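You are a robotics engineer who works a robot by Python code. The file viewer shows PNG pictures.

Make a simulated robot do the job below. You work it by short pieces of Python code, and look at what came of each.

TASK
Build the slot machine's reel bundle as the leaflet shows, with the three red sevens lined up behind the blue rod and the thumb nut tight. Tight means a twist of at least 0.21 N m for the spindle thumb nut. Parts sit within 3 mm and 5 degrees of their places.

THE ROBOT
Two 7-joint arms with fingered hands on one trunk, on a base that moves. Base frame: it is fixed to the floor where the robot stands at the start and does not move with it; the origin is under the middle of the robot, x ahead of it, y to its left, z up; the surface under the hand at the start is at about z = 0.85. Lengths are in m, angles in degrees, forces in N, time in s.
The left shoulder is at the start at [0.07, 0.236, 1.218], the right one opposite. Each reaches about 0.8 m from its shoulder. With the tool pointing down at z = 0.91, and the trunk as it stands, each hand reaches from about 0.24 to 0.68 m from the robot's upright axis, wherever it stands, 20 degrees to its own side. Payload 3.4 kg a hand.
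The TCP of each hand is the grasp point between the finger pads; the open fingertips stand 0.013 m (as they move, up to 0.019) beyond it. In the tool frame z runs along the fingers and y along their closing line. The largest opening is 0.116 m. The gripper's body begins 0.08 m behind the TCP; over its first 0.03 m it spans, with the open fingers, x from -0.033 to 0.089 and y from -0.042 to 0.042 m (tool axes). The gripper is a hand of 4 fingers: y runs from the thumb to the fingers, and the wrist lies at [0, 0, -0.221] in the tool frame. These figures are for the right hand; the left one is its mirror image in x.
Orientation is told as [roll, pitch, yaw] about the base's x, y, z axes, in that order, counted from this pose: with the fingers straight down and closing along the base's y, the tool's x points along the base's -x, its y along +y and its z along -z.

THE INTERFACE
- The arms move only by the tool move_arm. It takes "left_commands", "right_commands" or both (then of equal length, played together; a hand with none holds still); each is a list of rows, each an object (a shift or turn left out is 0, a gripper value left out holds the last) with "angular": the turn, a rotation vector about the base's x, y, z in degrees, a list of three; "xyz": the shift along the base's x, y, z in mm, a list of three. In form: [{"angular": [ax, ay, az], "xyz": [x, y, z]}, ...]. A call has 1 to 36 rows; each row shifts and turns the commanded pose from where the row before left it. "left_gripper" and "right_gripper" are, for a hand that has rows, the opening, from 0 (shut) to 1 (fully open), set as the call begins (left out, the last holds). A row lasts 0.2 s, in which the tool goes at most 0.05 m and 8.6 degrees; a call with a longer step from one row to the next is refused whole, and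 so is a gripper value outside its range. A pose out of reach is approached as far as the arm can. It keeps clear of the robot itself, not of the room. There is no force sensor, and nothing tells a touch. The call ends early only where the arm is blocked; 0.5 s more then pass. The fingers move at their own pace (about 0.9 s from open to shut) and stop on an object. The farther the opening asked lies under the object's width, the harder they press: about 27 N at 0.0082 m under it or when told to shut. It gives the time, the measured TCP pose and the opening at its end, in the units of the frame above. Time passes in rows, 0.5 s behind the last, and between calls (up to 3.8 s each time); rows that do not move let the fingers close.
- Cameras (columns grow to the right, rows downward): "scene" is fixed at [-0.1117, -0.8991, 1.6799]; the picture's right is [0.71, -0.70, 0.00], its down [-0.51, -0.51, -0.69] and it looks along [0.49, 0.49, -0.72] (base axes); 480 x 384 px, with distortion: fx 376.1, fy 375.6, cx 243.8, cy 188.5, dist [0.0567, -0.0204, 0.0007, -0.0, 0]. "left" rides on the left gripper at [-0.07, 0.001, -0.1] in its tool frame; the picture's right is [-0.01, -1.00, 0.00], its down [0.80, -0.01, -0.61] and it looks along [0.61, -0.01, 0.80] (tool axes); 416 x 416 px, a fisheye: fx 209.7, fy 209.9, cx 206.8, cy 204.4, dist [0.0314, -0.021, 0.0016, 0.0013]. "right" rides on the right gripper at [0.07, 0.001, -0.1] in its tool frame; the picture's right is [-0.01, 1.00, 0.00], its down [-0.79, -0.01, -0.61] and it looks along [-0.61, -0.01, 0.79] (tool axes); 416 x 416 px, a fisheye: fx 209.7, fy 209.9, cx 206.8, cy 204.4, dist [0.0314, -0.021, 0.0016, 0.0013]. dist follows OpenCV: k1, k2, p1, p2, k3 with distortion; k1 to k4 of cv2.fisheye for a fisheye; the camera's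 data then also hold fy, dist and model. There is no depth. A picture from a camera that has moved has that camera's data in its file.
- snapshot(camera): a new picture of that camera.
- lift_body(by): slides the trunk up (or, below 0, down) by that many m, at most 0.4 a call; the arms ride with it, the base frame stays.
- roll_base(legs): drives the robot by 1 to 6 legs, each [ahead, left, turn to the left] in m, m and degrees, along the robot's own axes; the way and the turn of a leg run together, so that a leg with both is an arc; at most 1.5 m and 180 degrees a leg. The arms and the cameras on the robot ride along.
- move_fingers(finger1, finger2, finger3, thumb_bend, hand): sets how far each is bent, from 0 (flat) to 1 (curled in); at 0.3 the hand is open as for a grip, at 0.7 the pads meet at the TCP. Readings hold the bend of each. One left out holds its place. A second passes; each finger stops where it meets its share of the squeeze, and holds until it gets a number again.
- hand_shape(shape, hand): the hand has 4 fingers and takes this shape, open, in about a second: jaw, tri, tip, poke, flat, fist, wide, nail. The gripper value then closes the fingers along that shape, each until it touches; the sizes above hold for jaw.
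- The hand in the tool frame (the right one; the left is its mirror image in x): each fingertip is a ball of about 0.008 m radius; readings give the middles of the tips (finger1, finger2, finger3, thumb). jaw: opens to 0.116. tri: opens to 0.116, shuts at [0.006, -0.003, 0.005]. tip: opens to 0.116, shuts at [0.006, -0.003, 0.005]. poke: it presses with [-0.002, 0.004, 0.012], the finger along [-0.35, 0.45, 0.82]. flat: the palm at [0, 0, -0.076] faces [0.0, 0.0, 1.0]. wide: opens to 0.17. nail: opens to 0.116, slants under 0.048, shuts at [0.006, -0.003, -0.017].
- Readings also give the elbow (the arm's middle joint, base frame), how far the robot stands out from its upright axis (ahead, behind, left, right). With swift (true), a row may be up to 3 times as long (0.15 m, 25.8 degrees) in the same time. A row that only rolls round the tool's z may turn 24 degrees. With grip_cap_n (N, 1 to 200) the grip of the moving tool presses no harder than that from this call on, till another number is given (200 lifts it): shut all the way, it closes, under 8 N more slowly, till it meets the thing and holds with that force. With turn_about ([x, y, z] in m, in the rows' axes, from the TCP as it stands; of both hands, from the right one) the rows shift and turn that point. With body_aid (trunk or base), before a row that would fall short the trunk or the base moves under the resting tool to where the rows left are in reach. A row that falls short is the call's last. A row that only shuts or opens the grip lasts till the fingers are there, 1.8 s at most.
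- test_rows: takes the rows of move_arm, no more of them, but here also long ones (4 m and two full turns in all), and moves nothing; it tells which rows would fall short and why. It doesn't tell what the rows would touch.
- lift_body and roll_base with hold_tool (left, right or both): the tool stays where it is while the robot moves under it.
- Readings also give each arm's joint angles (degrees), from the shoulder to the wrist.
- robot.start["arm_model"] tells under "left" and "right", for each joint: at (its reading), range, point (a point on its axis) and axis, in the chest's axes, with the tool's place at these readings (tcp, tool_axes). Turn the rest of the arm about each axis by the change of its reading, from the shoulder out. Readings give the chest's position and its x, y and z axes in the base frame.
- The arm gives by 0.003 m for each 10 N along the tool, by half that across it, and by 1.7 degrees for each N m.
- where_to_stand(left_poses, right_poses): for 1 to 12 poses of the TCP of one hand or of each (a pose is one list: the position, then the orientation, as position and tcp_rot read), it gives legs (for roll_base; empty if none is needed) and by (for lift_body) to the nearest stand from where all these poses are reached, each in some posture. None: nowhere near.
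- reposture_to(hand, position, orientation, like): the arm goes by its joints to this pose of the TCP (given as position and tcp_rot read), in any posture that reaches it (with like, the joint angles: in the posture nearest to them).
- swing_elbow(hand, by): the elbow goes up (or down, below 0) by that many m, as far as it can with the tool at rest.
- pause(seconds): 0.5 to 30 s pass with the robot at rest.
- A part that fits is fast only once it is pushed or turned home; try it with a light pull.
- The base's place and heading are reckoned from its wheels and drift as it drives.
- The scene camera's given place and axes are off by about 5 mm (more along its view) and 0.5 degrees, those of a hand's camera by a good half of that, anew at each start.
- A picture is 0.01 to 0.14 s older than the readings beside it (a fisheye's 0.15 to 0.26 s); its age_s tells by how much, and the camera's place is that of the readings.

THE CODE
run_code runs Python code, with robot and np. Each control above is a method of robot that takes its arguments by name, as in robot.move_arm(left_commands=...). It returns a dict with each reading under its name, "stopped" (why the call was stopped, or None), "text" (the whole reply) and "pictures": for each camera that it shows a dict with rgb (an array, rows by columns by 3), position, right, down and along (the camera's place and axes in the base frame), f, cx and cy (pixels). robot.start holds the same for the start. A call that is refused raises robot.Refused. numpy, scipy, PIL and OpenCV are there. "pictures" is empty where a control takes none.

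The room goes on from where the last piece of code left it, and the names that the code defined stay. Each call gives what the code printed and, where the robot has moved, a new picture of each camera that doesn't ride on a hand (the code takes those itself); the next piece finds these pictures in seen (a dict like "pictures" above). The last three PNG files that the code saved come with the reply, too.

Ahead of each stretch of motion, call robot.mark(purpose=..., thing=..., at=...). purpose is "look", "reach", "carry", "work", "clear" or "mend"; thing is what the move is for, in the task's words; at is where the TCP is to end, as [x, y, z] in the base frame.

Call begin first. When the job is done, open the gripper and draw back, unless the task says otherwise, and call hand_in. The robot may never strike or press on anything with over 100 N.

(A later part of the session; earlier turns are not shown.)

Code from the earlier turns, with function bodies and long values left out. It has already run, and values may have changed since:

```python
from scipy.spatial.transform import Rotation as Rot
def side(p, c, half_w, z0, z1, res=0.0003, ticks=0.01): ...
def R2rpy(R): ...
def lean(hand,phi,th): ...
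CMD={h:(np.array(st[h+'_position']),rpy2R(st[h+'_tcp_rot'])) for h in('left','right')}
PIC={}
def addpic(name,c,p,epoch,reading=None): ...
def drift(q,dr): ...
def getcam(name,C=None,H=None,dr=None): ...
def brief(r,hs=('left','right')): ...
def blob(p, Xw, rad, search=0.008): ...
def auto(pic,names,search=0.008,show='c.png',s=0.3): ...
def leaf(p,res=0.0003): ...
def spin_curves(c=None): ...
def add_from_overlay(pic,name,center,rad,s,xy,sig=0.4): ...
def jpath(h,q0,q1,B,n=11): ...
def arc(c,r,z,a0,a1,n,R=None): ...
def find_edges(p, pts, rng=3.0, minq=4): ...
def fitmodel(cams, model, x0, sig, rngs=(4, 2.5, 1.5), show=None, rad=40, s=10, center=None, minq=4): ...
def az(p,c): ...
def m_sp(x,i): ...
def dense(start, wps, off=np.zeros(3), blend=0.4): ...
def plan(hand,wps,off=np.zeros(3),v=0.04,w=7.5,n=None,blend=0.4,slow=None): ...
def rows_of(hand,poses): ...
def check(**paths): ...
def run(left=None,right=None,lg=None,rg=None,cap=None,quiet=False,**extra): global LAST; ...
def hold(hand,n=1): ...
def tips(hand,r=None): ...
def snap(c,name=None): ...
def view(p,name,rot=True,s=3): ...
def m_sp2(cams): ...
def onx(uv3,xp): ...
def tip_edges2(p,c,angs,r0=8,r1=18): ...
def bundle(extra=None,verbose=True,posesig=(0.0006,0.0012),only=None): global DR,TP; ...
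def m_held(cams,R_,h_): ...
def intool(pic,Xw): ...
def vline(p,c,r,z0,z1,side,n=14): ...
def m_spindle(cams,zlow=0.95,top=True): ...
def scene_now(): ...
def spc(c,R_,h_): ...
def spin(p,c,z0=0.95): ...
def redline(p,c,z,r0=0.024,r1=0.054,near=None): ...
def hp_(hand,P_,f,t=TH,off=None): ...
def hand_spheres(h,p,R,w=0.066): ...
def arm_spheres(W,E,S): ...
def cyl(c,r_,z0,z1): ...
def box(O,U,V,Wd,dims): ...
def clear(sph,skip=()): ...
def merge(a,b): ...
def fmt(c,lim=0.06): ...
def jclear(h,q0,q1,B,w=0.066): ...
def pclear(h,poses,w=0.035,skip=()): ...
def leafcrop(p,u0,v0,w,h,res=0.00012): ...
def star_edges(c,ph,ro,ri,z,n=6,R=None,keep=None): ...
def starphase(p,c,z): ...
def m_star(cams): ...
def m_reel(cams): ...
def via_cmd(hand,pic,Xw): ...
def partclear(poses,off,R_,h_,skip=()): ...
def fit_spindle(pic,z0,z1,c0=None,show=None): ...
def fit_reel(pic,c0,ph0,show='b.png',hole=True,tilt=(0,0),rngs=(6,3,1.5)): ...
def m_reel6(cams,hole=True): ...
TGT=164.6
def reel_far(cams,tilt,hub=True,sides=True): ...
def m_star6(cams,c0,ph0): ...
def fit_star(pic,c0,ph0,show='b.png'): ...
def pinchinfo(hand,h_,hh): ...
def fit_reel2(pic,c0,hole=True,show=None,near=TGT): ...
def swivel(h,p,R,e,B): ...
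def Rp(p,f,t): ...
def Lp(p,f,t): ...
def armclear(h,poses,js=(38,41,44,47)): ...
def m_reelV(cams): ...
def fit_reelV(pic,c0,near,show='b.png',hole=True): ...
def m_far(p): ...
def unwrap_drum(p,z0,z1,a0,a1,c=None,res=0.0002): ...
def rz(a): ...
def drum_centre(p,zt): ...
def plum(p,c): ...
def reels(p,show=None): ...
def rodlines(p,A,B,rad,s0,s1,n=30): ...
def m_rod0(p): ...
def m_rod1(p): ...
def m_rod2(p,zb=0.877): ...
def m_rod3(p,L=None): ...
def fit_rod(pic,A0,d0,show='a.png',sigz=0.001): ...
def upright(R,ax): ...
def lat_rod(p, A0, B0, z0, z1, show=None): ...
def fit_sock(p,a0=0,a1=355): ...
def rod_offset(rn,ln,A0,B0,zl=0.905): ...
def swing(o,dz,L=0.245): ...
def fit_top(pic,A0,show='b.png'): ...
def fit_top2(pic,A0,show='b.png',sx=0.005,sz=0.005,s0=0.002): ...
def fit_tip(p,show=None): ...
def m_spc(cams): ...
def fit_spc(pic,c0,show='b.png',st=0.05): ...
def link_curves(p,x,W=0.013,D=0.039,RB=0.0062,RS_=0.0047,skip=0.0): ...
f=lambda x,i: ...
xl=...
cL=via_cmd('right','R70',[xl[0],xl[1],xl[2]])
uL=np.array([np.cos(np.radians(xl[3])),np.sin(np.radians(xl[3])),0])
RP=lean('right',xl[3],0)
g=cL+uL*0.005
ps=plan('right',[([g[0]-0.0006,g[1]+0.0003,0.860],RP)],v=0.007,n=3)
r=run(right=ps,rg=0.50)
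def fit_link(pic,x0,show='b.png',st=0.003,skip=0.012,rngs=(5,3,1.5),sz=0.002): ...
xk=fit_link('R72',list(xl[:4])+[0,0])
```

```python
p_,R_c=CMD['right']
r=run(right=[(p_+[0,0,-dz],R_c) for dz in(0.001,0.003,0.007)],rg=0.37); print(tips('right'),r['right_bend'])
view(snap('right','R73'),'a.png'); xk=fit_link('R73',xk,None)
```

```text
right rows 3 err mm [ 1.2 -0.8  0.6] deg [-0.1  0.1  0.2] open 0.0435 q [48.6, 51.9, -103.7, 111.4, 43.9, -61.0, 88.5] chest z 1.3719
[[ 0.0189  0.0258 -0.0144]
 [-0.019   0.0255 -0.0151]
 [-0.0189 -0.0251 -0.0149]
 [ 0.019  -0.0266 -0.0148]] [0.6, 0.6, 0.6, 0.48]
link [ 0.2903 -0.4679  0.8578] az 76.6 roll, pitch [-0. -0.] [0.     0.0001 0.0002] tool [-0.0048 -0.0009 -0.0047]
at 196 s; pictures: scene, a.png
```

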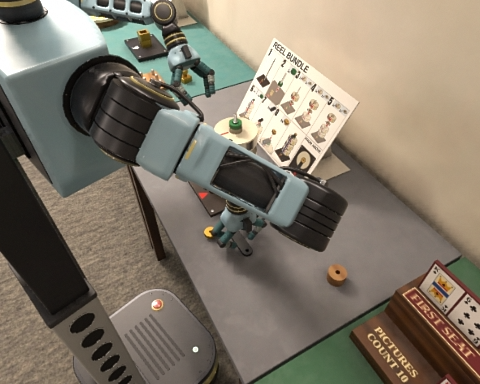

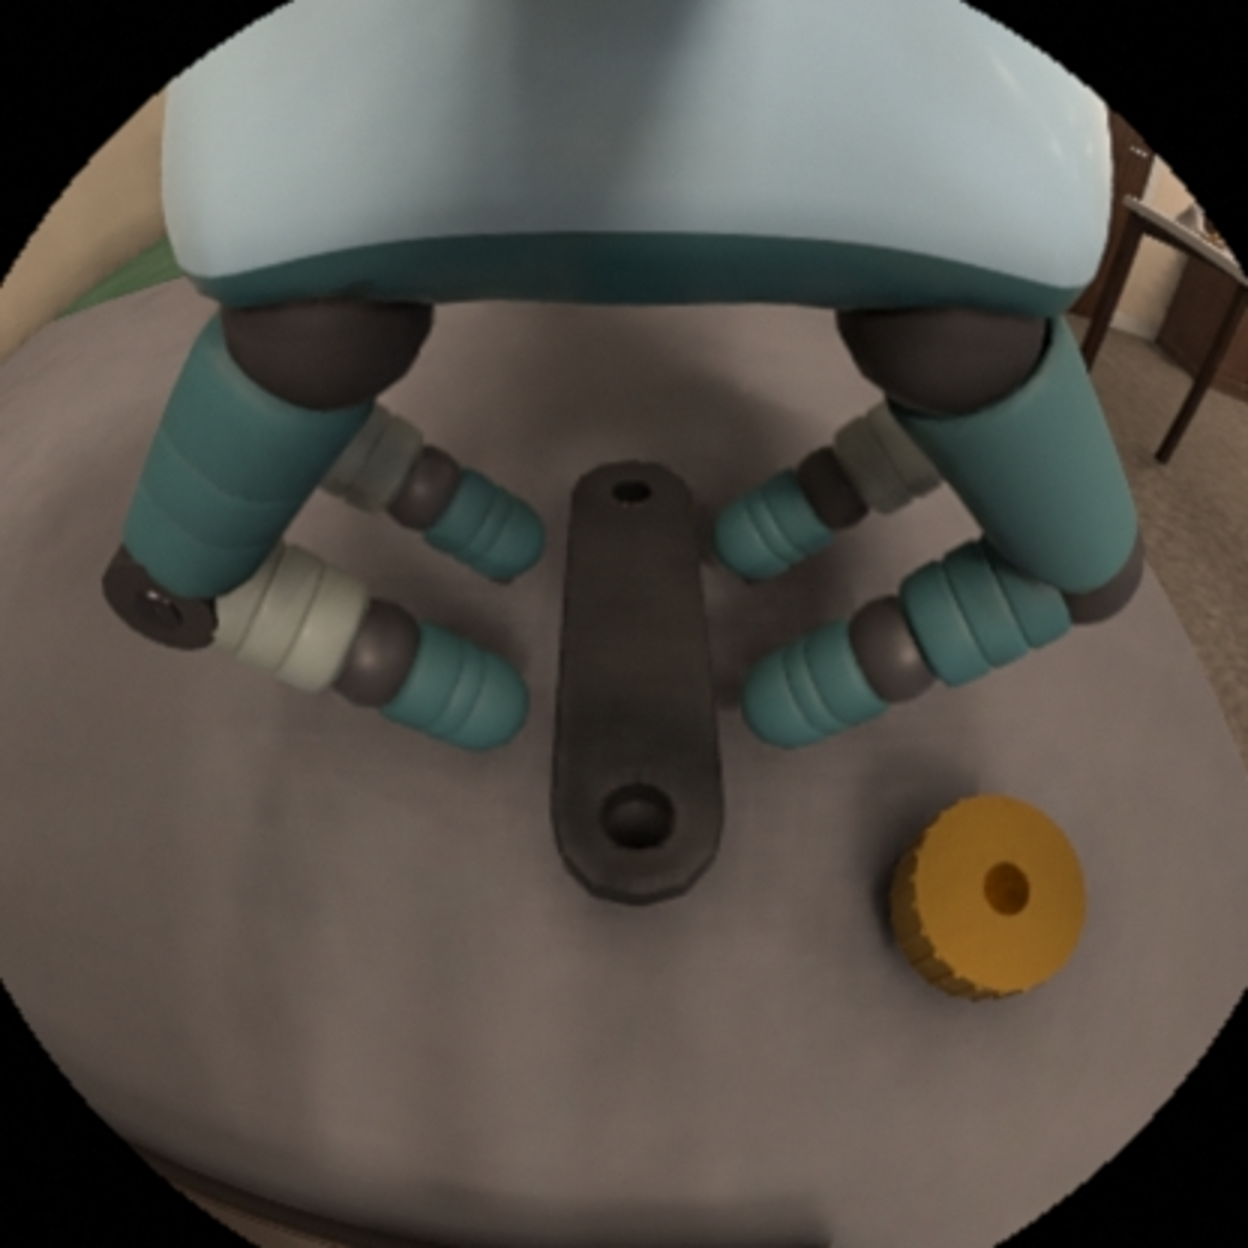

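```python
p_,R_c=CMD['right']; pn=p_+R_c@[0,-0.0007,0]
r=run(right=[(pn+[0,0,-dz],R_c) for dz in(0.005,0.0085,0.0102)]); print(tips('right'))
r=run(right=hold('right',1),rg=0.0,cap=7); print(tips('right'),r['right_bend'])
view(snap('right','R74'),'a.png'); xk=fit_link('R74',xk,st=0.03)
```

```text
right rows 3 err mm [ 0.7 -0.5  1.3] deg [-0.1  0.   0.2] open 0.0425 q [47.7, 50.8, -103.7, 109.5, 43.3, -60.0, 88.5] chest z 1.372
[[ 0.0189  0.0264 -0.0151]
 [-0.0193  0.027  -0.0156]
 [-0.0186 -0.0272 -0.0151]
 [ 0.019  -0.0266 -0.0148]]
right rows 1 err mm [-0.2 -0.7 -0.8] deg [-0.1  0.1  0.2] open 0.025 q [47.5, 50.6, -103.8, 109.2, 43.2, -59.9, 88.5] chest z 1.372
[[ 0.0186  0.0215 -0.018 ]
 [-0.0195  0.0208 -0.0169]
 [-0.0181 -0.0211 -0.0173]
 [ 0.0194 -0.0202 -0.018 ]] [0.65, 0.65, 0.65, 0.48]
link [ 0.2901 -0.4687  0.8579] az 76.7 roll, pitch [ 0.1 -0.2] [0.0001 0.0001 0.0002] tool [-0.0058  0.0001 -0.0157]
at 198 s; pictures: scene, a.png, b.png
```

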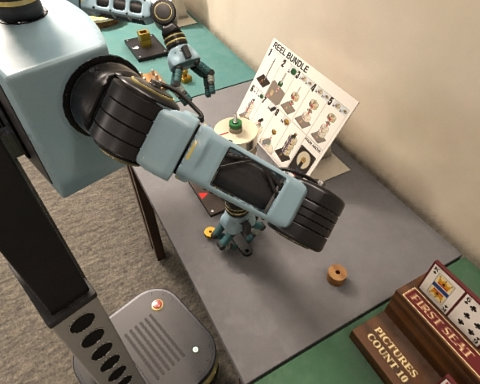

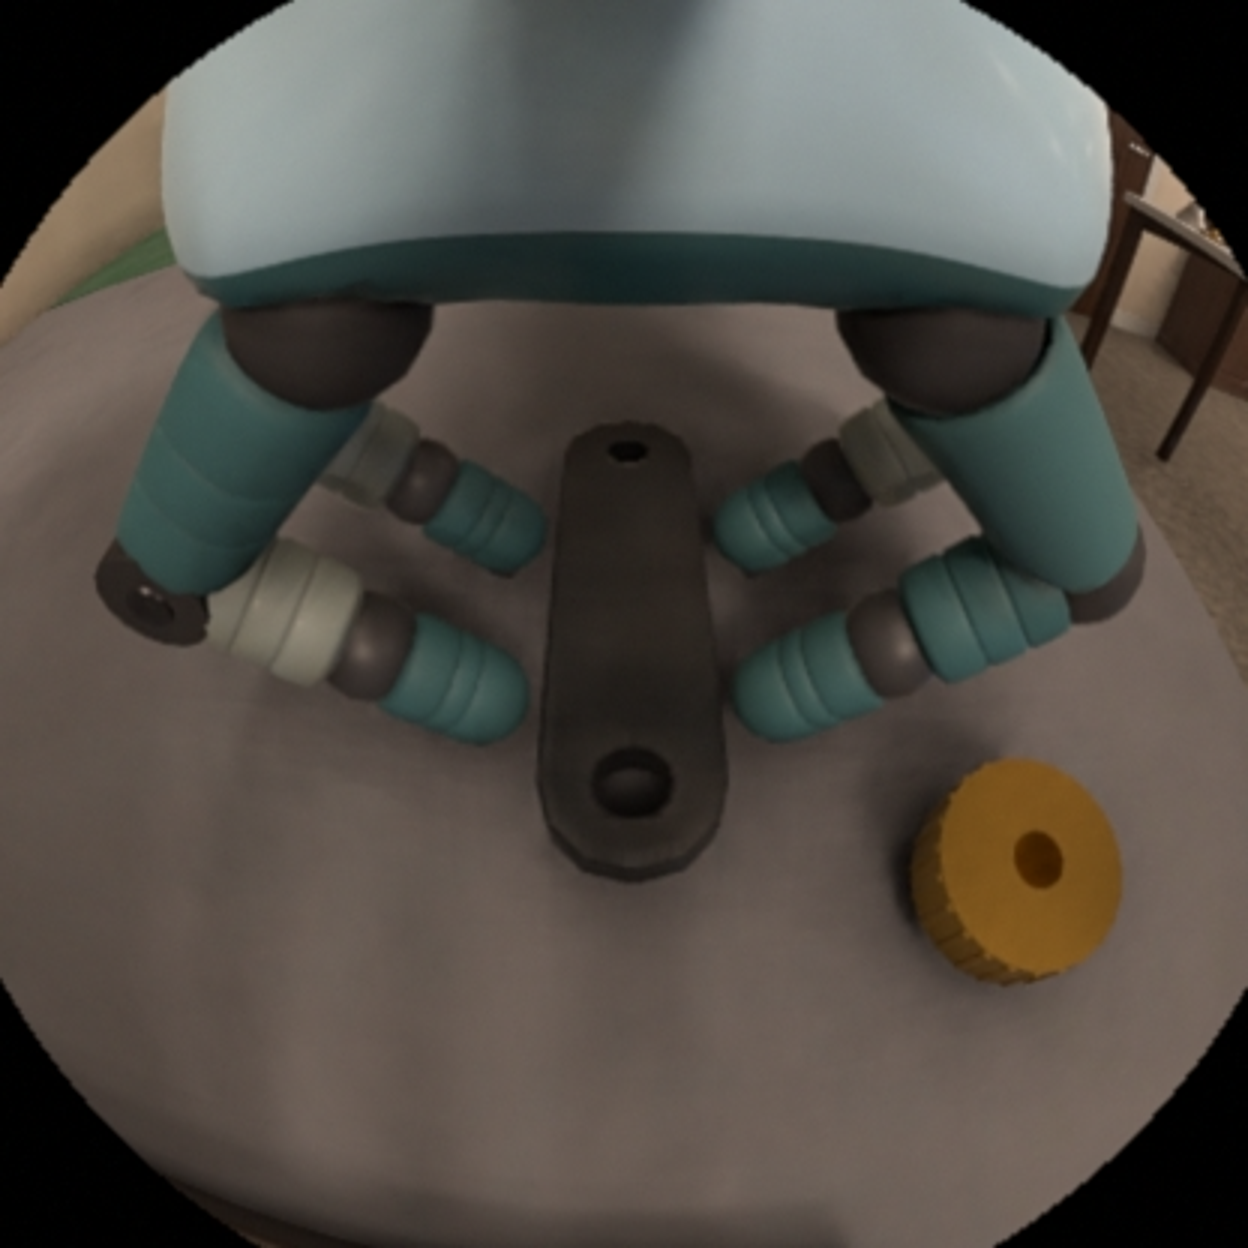

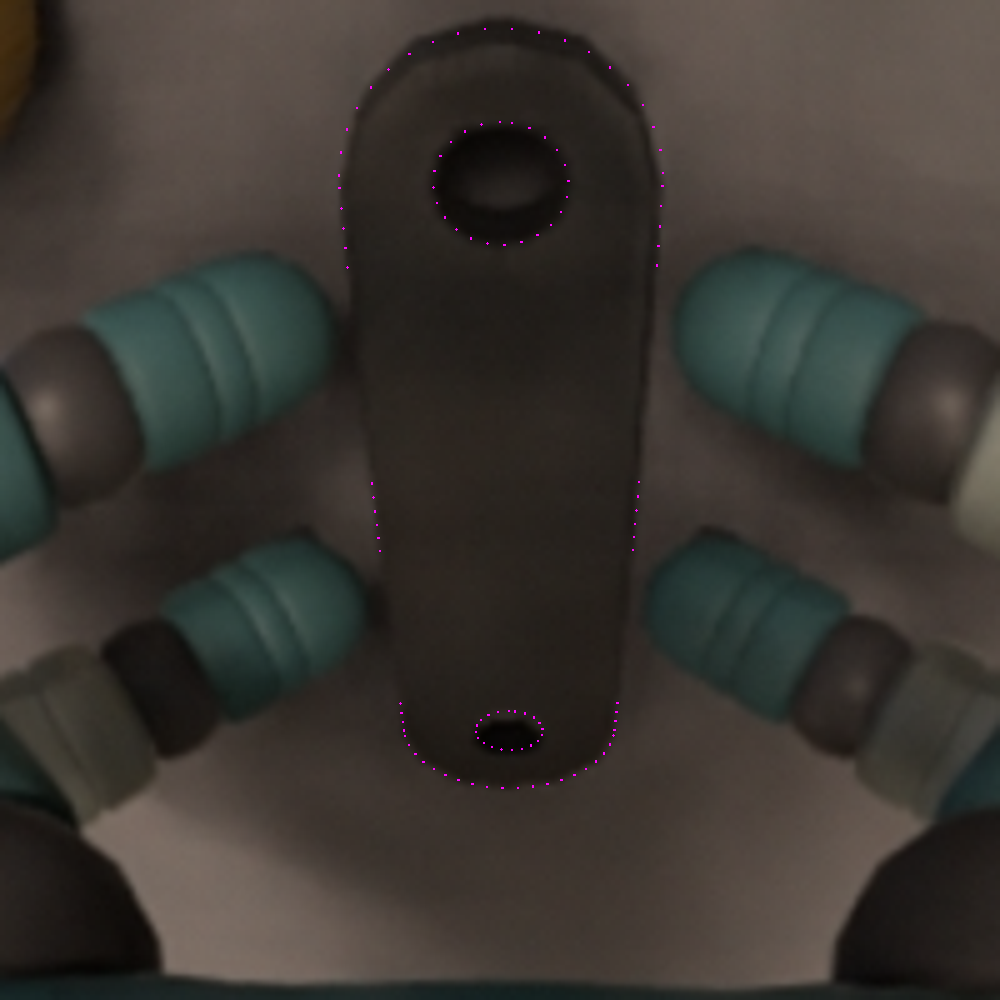

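```python
pp=snap('right','R75'); print(pp['age_s']); view(pp,'a.png'); xk=fit_link('R75',xk,st=0.03)
```

```text
0.228
link [ 0.2901 -0.4687  0.858 ] az 76.7 roll, pitch [ 0.1 -0.2] [0.0001 0.0001 0.0002] tool [-0.0058  0.0001 -0.0158]
at 198 s; pictures: a.png, b.png
```

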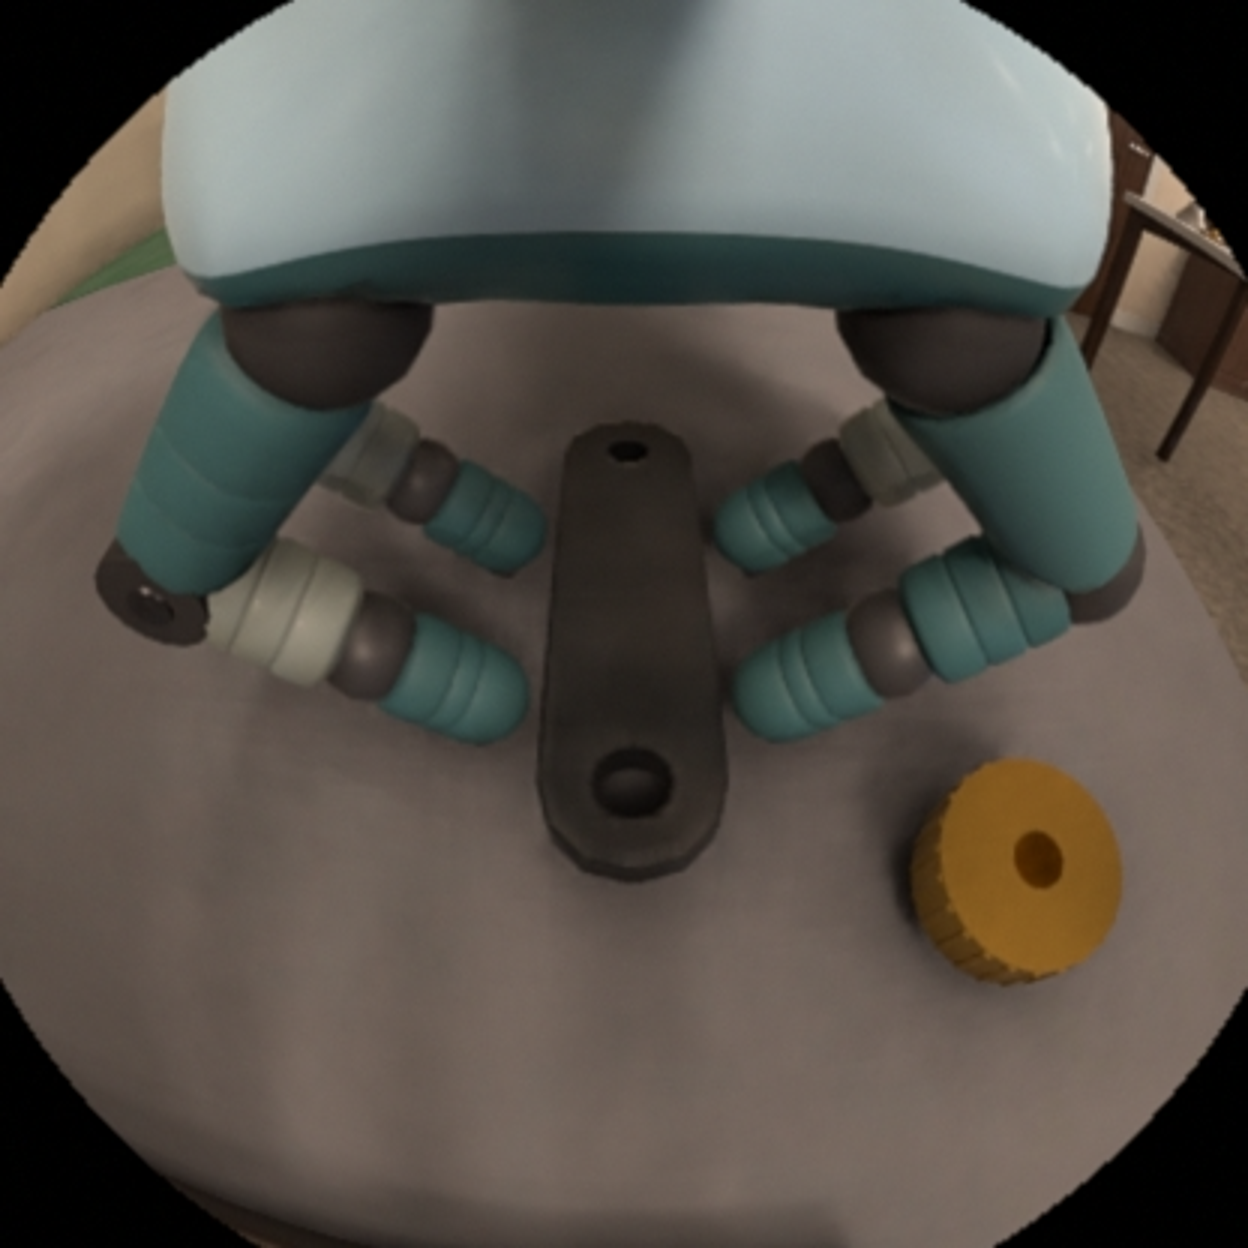

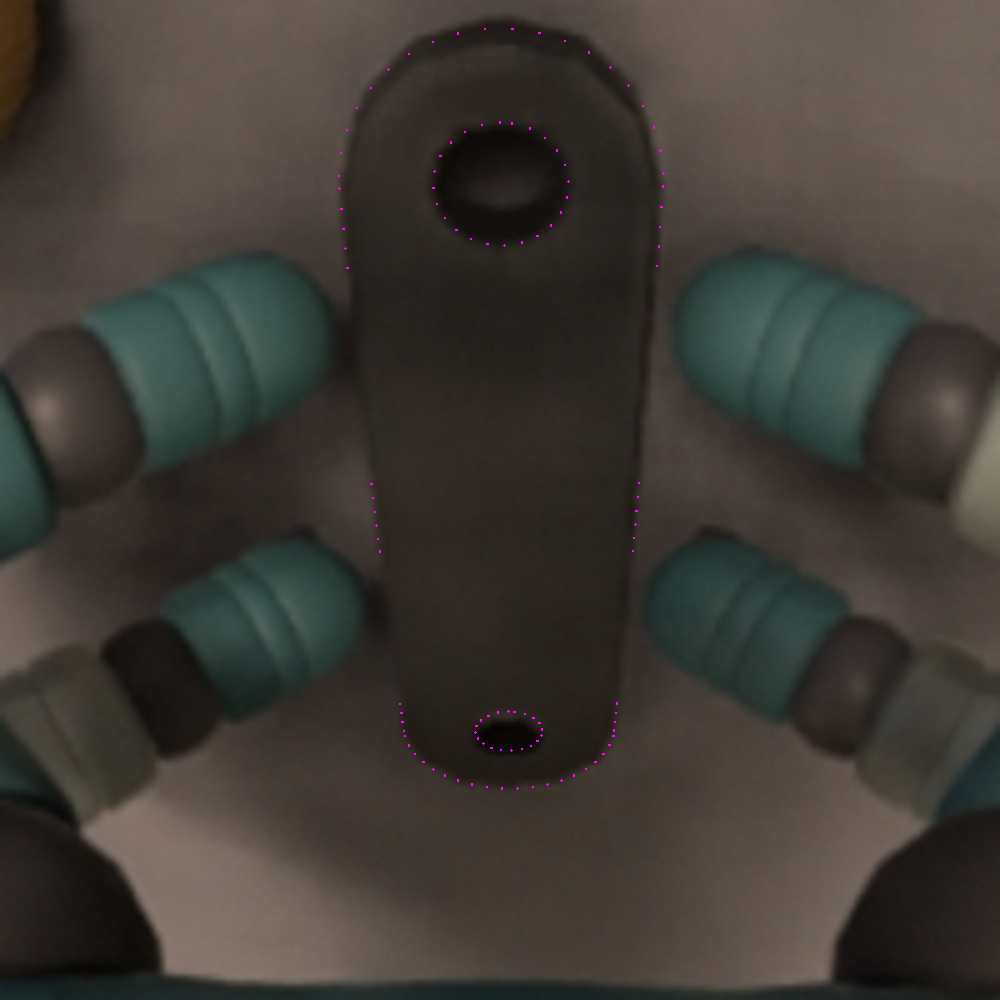

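```python
p_,R_c=CMD['right']
robot.mark(purpose='carry',thing='link',at=[0.387,-0.299,1.075])
r=run(right=hold('right',2)+[(p_+[0,0,dz],R_c) for dz in(0.005,0.013,0.021)]); print(tips('right'),r['right_bend'])
x0=xk.copy(); x0[2]+=0.021
view(snap('right','R76'),'a.png'); xk=fit_link('R76',x0,st=0.05,sz=0.004)
```

```text
right rows 5 err mm [ 0.4  1.8 -0.6] deg [-0.1  0.   0.2] open 0.0214 q [48.9, 52.8, -102.8, 113.5, 44.2, -62.5, 88.6] chest z 1.372
[[ 0.0195  0.0169 -0.0189]
 [-0.0196  0.0172 -0.019 ]
 [-0.0187 -0.0183 -0.0184]
 [ 0.0194 -0.0179 -0.0177]] [0.69, 0.69, 0.69, 0.48]
link [ 0.2884 -0.4661  0.879 ] az 76.2 roll, pitch [-14.8  -1.1] [0.0001 0.0002 0.0003] tool [-0.0048 -0.002  -0.0159]
at 199 s; pictures: scene, a.png, b.png
```

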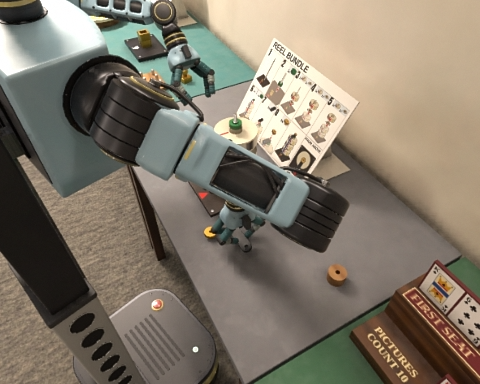

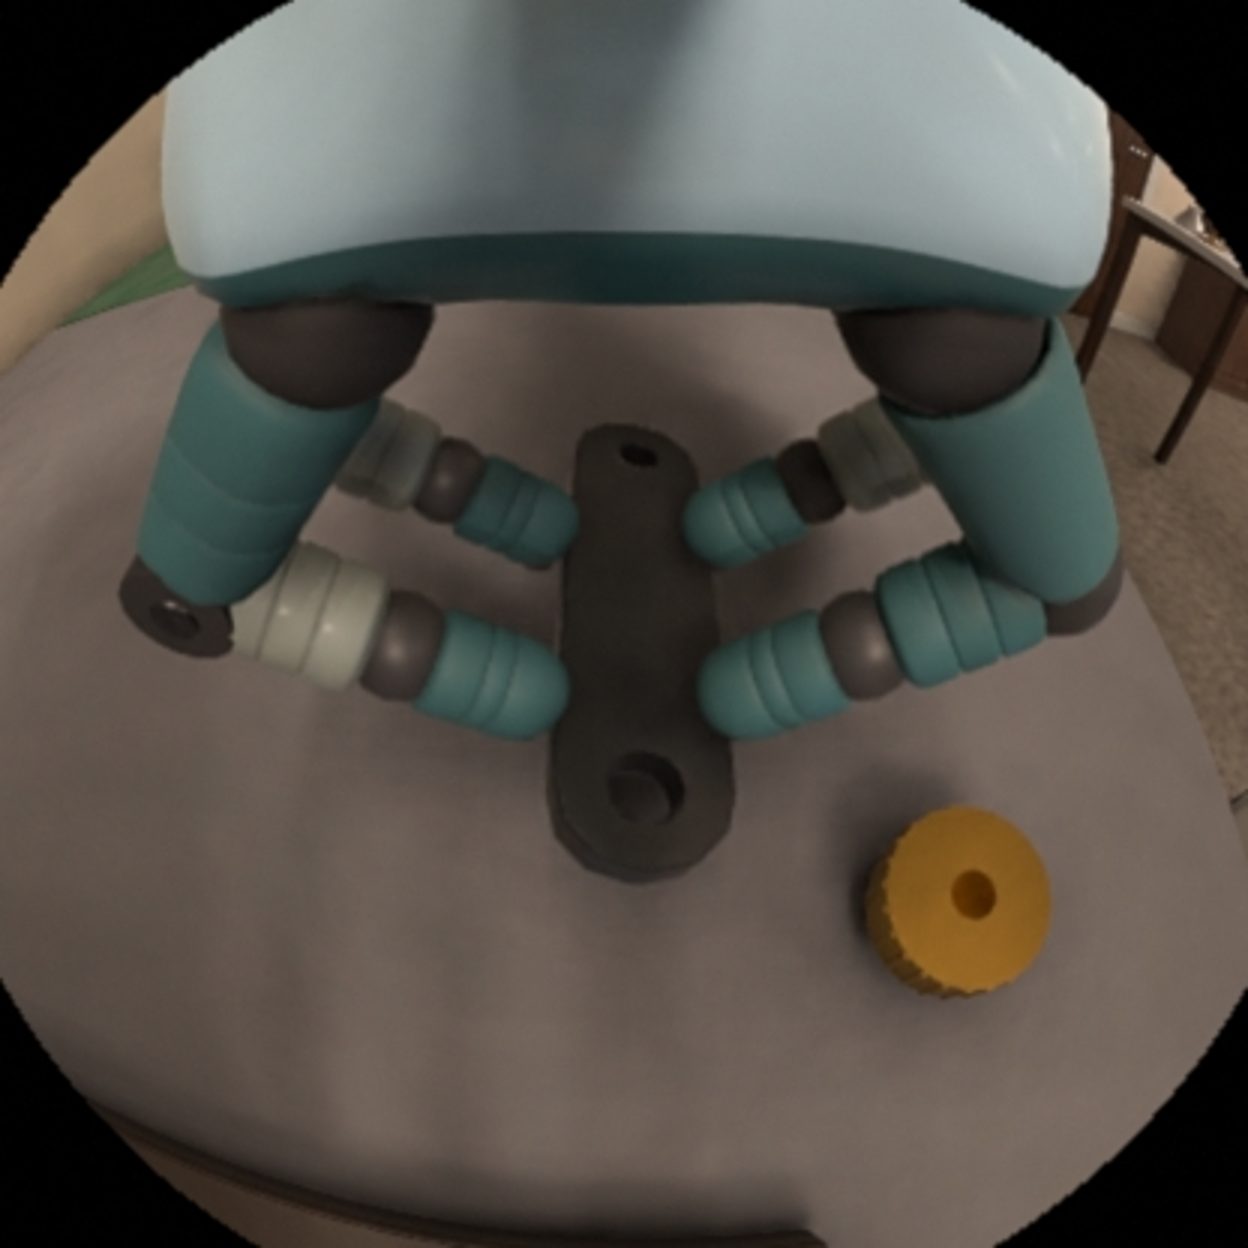

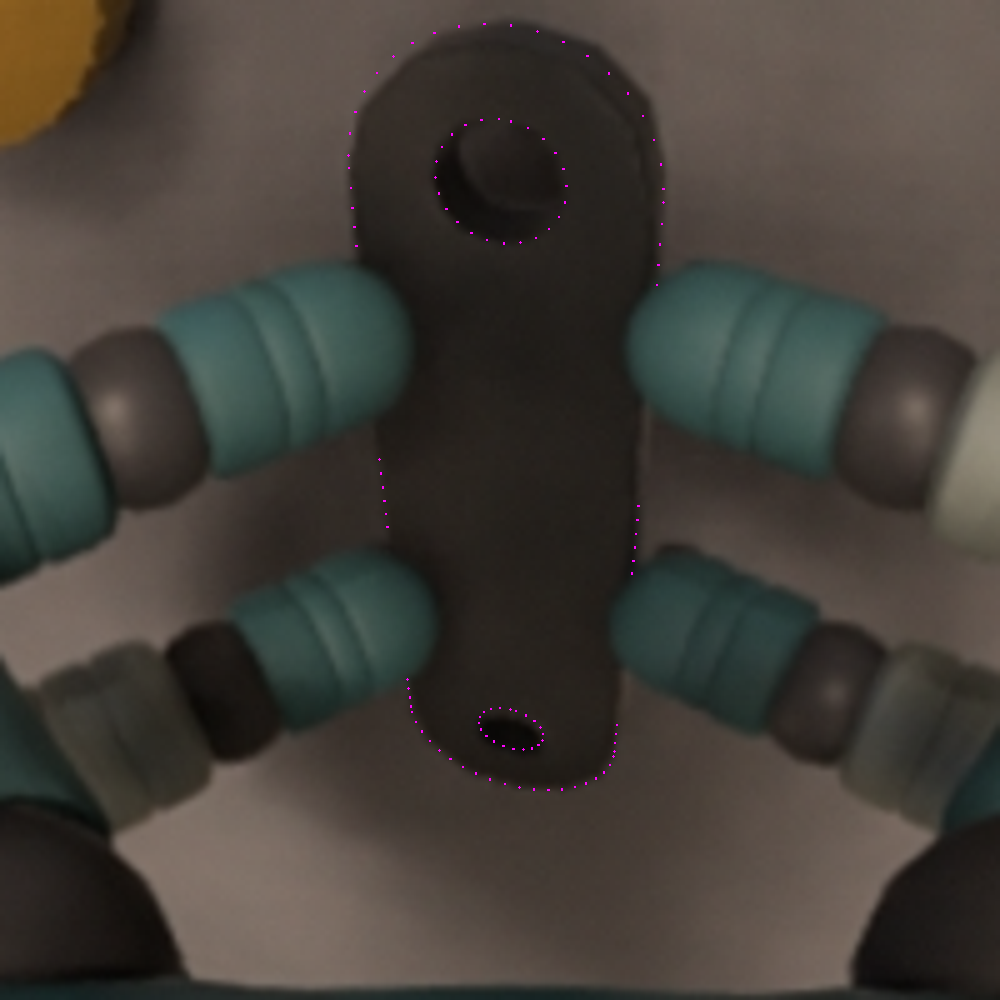

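```python
def link_frame(x): return np.array(x[:3]),Rot.from_euler('z',x[3],degrees=True).as_matrix()@Rot.from_rotvec([x[4],x[5],0]).as_matrix()
def link_curves2(p,x,T,W=0.0140,D=0.039,RB=0.0058,RSm=0.0045,xs_=(0.024,-0.014),skip=0.012,holes=(1,1),x_ref=None):
    c,Rt=link_frame(x); c0,Rt0=link_frame(x if x_ref is None else x_ref); cam=Rt0.T@(p['position']-c0); o=[]
    s=np.linspace(-D,D,40); s=s[(np.abs(s-xs_[0])>skip)&(np.abs(s-xs_[1])>skip)]
    def sil(q,n): return np.concatenate([q,np.where(((cam[:2]-q)*n).sum(1)>0,-T,0)[:,None]],1)
    for sg in(1,-1): o.append(sil(np.stack([s,np.full(len(s),sg*W)],1),np.array([[0,sg]])))
    for cx,a0,a1 in((-D,95,265),(D,-85,85)):
        t=np.radians(np.linspace(a0,a1,24)); n=np.stack([np.cos(t),np.sin(t)],1); o.append(sil([cx,0]+(W-0.0002)*n,n))
    t=np.radians(np.linspace(0,345,24))
    if holes[0]: o.append(np.stack([D+RB*np.cos(t),RB*np.sin(t),0*t],1))
    if holes[1]: o.append(np.stack([-D+RSm*np.cos(t),RSm*np.sin(t),0*t],1))
    return [c+q@Rt.T for q in o]
pa=getcam('R75'); xr0=np.array([0.2901,-0.4687,0.858,76.7,0,0])
xa,sd,ims=fitmodel([pa],lambda x,i:link_curves2(pa,[x[0],x[1],x[2],x[3],0,0],x[4],x[5],0.039,x[6],x[7],skip=0,x_ref=xr0),list(xr0[:4])+[0.0075,0.014,0.0058,0.0045],[.003,.003,.002,2,.002,.001,.0005,.0005],rngs=(3,2,1.5),rad=100,s=5,show='a.png',minq=1.5); print(xa,sd)
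TL=xa[4]; WL=xa[5]
def fit_link2(pic,x0,show='b.png',st=0.08,sz=0.003,holes=(1,1),rngs=(4,2.5,1.5)):
    p=getcam(pic); x0=np.array(x0); f=lambda x,i:link_curves2(p,x,TL,WL,0.039,xa[6],xa[7],holes=holes,x_ref=x0)
    x,sd,ims=fitmodel([p],f,x0,[.004,.004,sz,3,st,st],rngs=rngs,rad=100,s=5,show=show,minq=1.5)
    print('link',x[:3],'az %.1f'%x[3],'roll, pitch',np.round(np.degrees(x[4:6]),1),sd,'tool',intool(pic,x[:3])); return x
xk=fit_link2('R76',xk)
```

```text
[ 0.2901 -0.4685  0.8587 76.7077  0.004   0.0141  0.0058  0.0042] [0.     0.0001 0.0002 0.0491 0.0004 0.     0.     0.0001]
link [ 0.2881 -0.4667  0.8784] az 76.2 roll, pitch [-14.2  -0.5] [0.0001 0.0001 0.0002 0.0797 0.0133 0.0035] tool [-0.0054 -0.0021 -0.0153]
at 199 s; pictures: a.png, b.png
```

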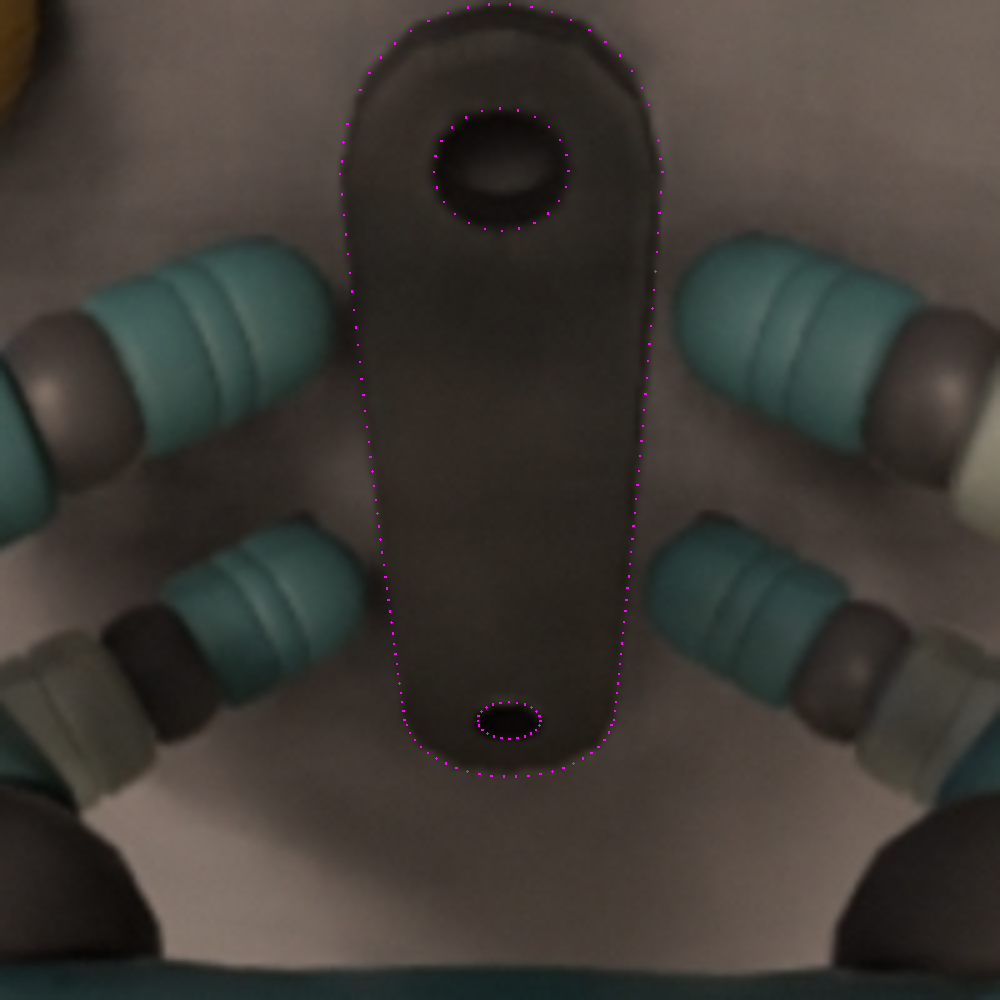

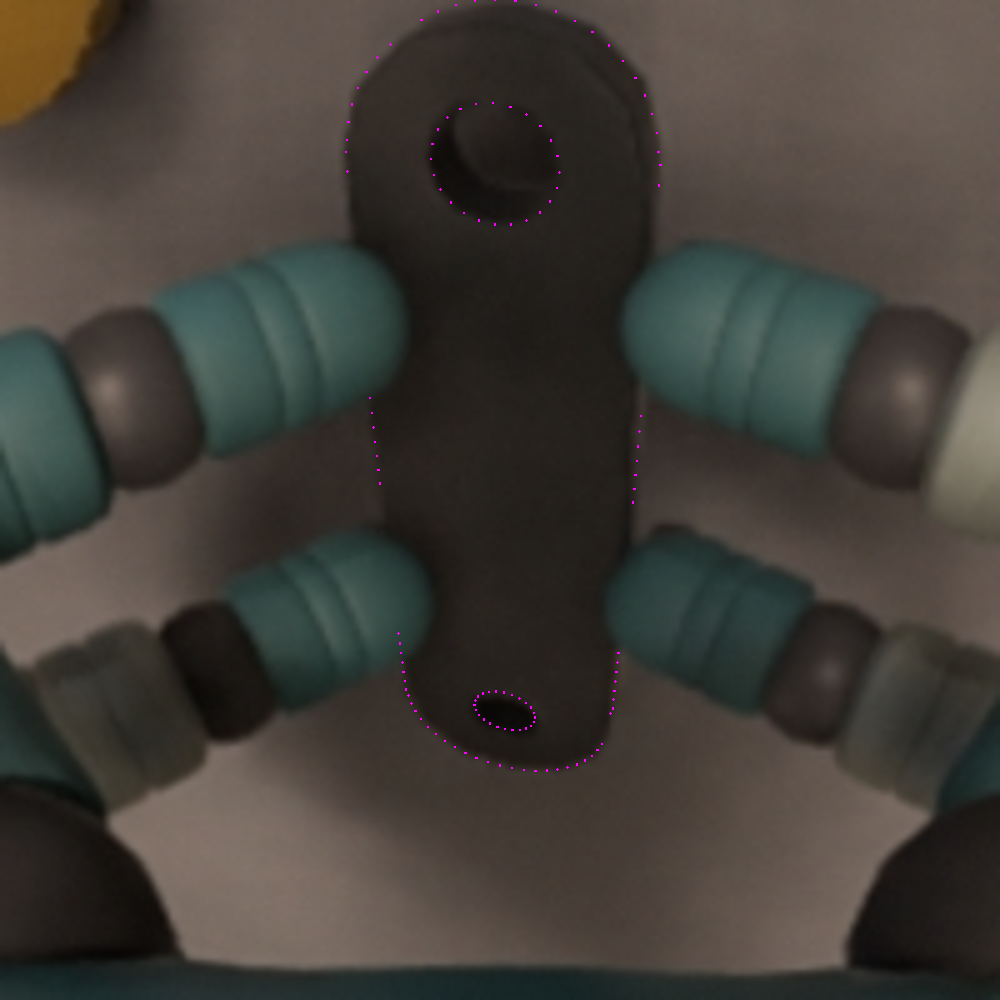

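```python
def link_in_tool(pic,x):
    c,Rt=link_frame(x); return intool(pic,c),PIC[pic]['R'].T@Rt
cT,RT=link_in_tool('R76',xk)
def Rh(a): return rz(a)@RT.T
def nail_spheres(p,R):
    S=[]
    for a in(0.019,-0.019):
        for b in(1,-1): S+=[((a,b*0.018,-0.018),0.0095,'tip'),((a,b*0.04,-0.027),0.011,'finger'),((a,b*0.066,-0.037),0.013,'finger'),((a,b*0.04,-0.07),0.013,'finger')]
    S+=[((0.07,0,-0.098),0.024,'camera')]
    return [(p+R@np.array(c),r_,n) for c,r_,n in S]+[(p+R@(cT+RT@[s,0,-0.004]),0.0145,'link') for s in(-0.039,-0.02,0,0.02,0.039)]
def nclear(poses):
    c={}
    for p,R in poses: merge(c,clear(nail_spheres(p,R),()))
    return fmt(c)
LC=np.array([0.3921,-0.3002]); c0=CMD['right'][0]+CMD['right'][1]@cT
ps1=plan('right',[(c0+[0.006,0.002,0.085],Rh(88))],cT,v=0.02,w=5,slow=((0,0.01),(0,0.02)))
keep=CMD['right']; CMD['right']=ps1[-1]
ps2=plan('right',[([0.335,-0.44,1.115],Rh(122)),([0.385,-0.33,1.15],Rh(158)),([LC[0],LC[1],1.132],Rh(TGT))],cT,v=0.035,w=7,slow=((0,0.02),(0,0.01)))
CMD['right']=keep
down=[([LC[0],LC[1],z]-Rh(TGT)@cT,Rh(TGT)) for z in(1.11,1.092)]
print(len(ps1),len(ps2),nclear(ps1+ps2)); t=check(right=ps1+ps2+down); print(t); print(R2rpy(Rh(TGT)),down[-1][0],down[-1][0]-Rh(TGT)[:,2]*0.221)
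if 'every row' in t:
    r=run(right=ps1); print(tips('right'))
    c=CMD['right'][0]+CMD['right'][1]@cT
    view(snap('right','R77'),'a.png'); xk=fit_link2('R77',list(c)+[88,0,0])
```

```text
6 14 spindle 1 (link), rod 16 (link), table 16 (link), hub 29 (link), stack 31 (finger)
every row is in reach
[-14.1979  -0.3159 -14.6678] [ 0.3865 -0.3005  1.0766] [ 0.3991 -0.2478  1.2908]
right rows 6 err mm [-0.8 -1.  -1.2] deg [ 0.  -0.2  0.3] open 0.0214 q [61.2, 55.0, -99.1, 117.6, 72.1, -75.6, 66.4] chest z 1.3711
[[ 0.0195  0.0169 -0.0189]
 [-0.0196  0.0172 -0.019 ]
 [-0.0187 -0.0183 -0.0184]
 [ 0.0194 -0.0179 -0.0177]]
link [ 0.2933 -0.4662  0.9628] az 88.3 roll, pitch [-1.9 -0.1] [0.0001 0.0001 0.0002 0.1046 0.0112 0.0033] tool [-0.0057 -0.0022 -0.015 ]
at 201 s; pictures: scene, a.png, b.png
```

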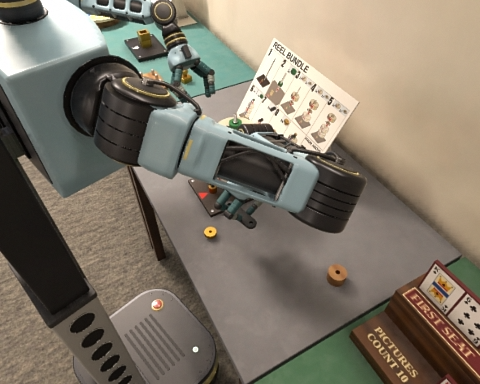

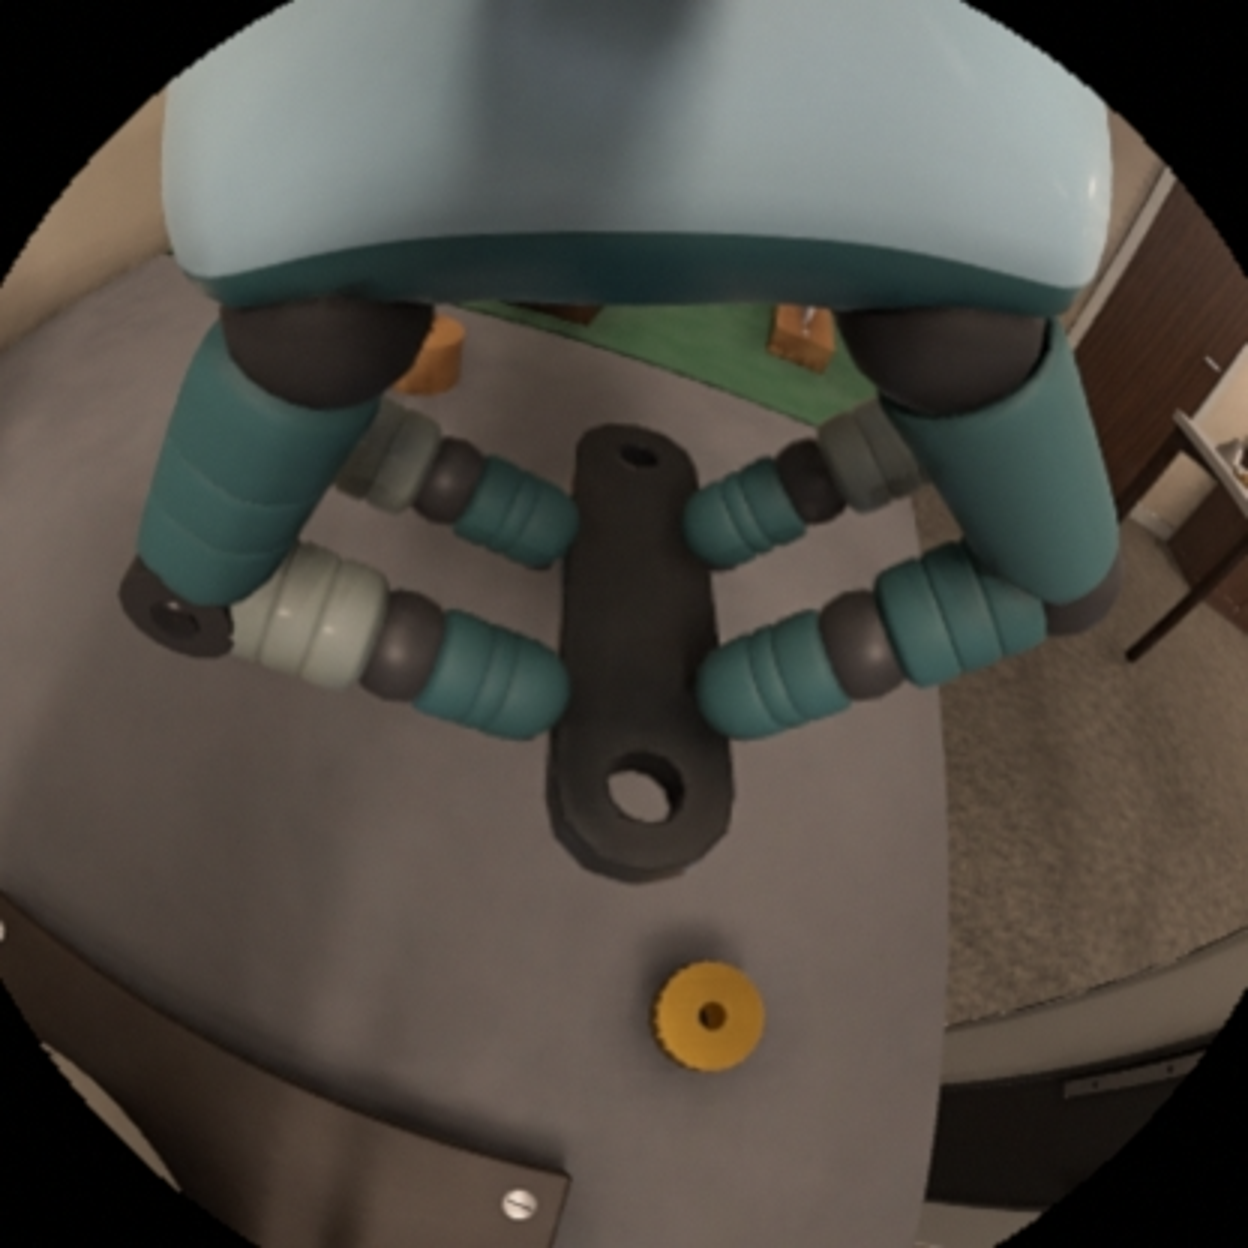

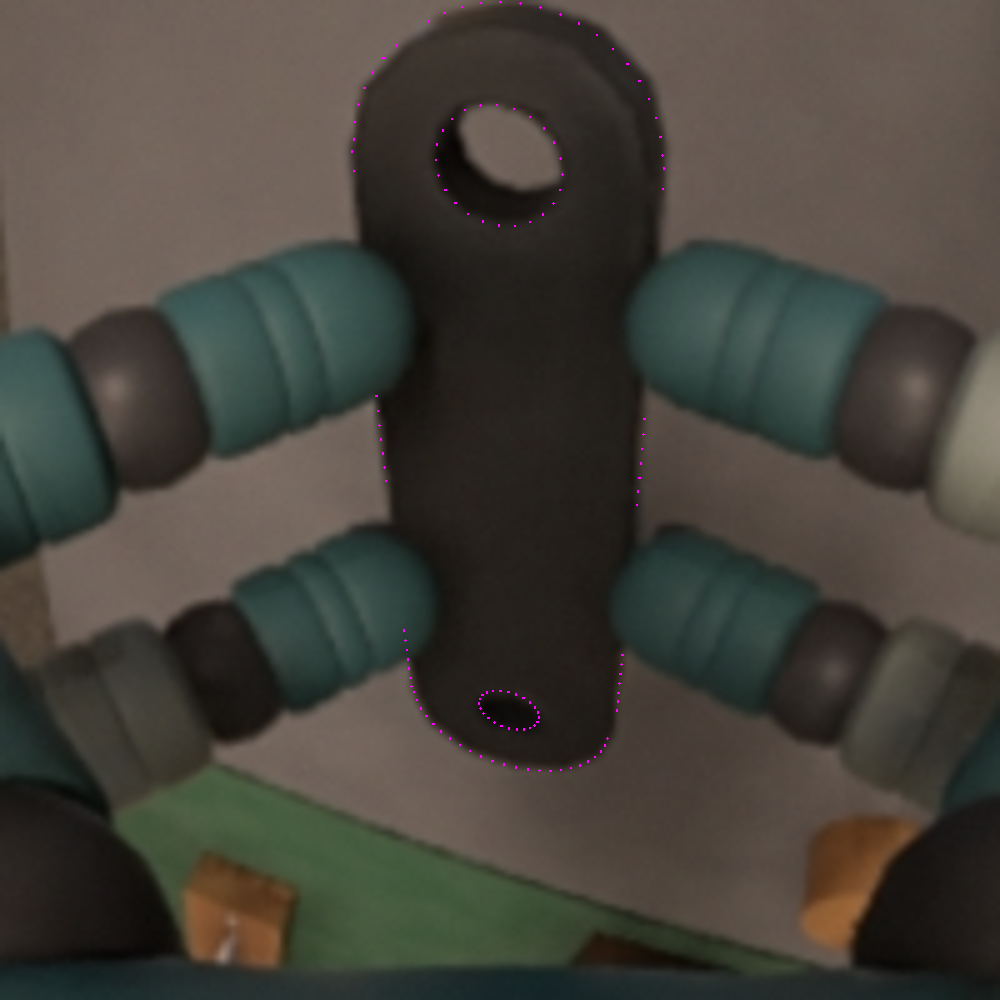

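```python
xk[4]*=0.6; cT,RT=link_in_tool('R77',xk)
ps2=plan('right',[([0.335,-0.44,1.115],Rh(122)),([0.385,-0.33,1.15],Rh(158)),([LC[0],LC[1],1.130],Rh(TGT))],cT,v=0.035,w=7,slow=((0,0.02),(0,0.01)))
t=check(right=ps2+down); print(t,nclear(ps2))
if 'every row' in t:
    r=run(right=ps2); print(tips('right'))
    c=CMD['right'][0]+CMD['right'][1]@cT
    view(snap('right','R78'),'a.png'); snap('left','L78'); xk=fit_link2('R78',list(c)+[TGT,0,0])
    side(getcam('L78'),LC,0.07,1.06,1.17,0.0001).save('c.png')
```

```text
every row is in reach spindle 0 (link), rod 14 (link), hub 27 (link), stack 31 (finger)
right rows 14 err mm [-0.5  1.  -0.1] deg [0.1 0.1 0.1] open 0.0213 q [85.9, 13.5, -93.5, 98.1, 87.6, -101.1, 9.4] chest z 1.3728
[[ 0.0189  0.0183 -0.0181]
 [-0.0185  0.018  -0.0184]
 [-0.0194 -0.0179 -0.0199]
 [ 0.0194 -0.0165 -0.0183]]
link [ 0.3924 -0.2996  1.1289] az 165.0 roll, pitch [ 3.1 -0.3] [0.0001 0.0001 0.0002 0.1073 0.0149 0.0034] tool [-0.006  -0.0015 -0.0143]
at 205 s; pictures: scene, a.png, b.png, c.png
```

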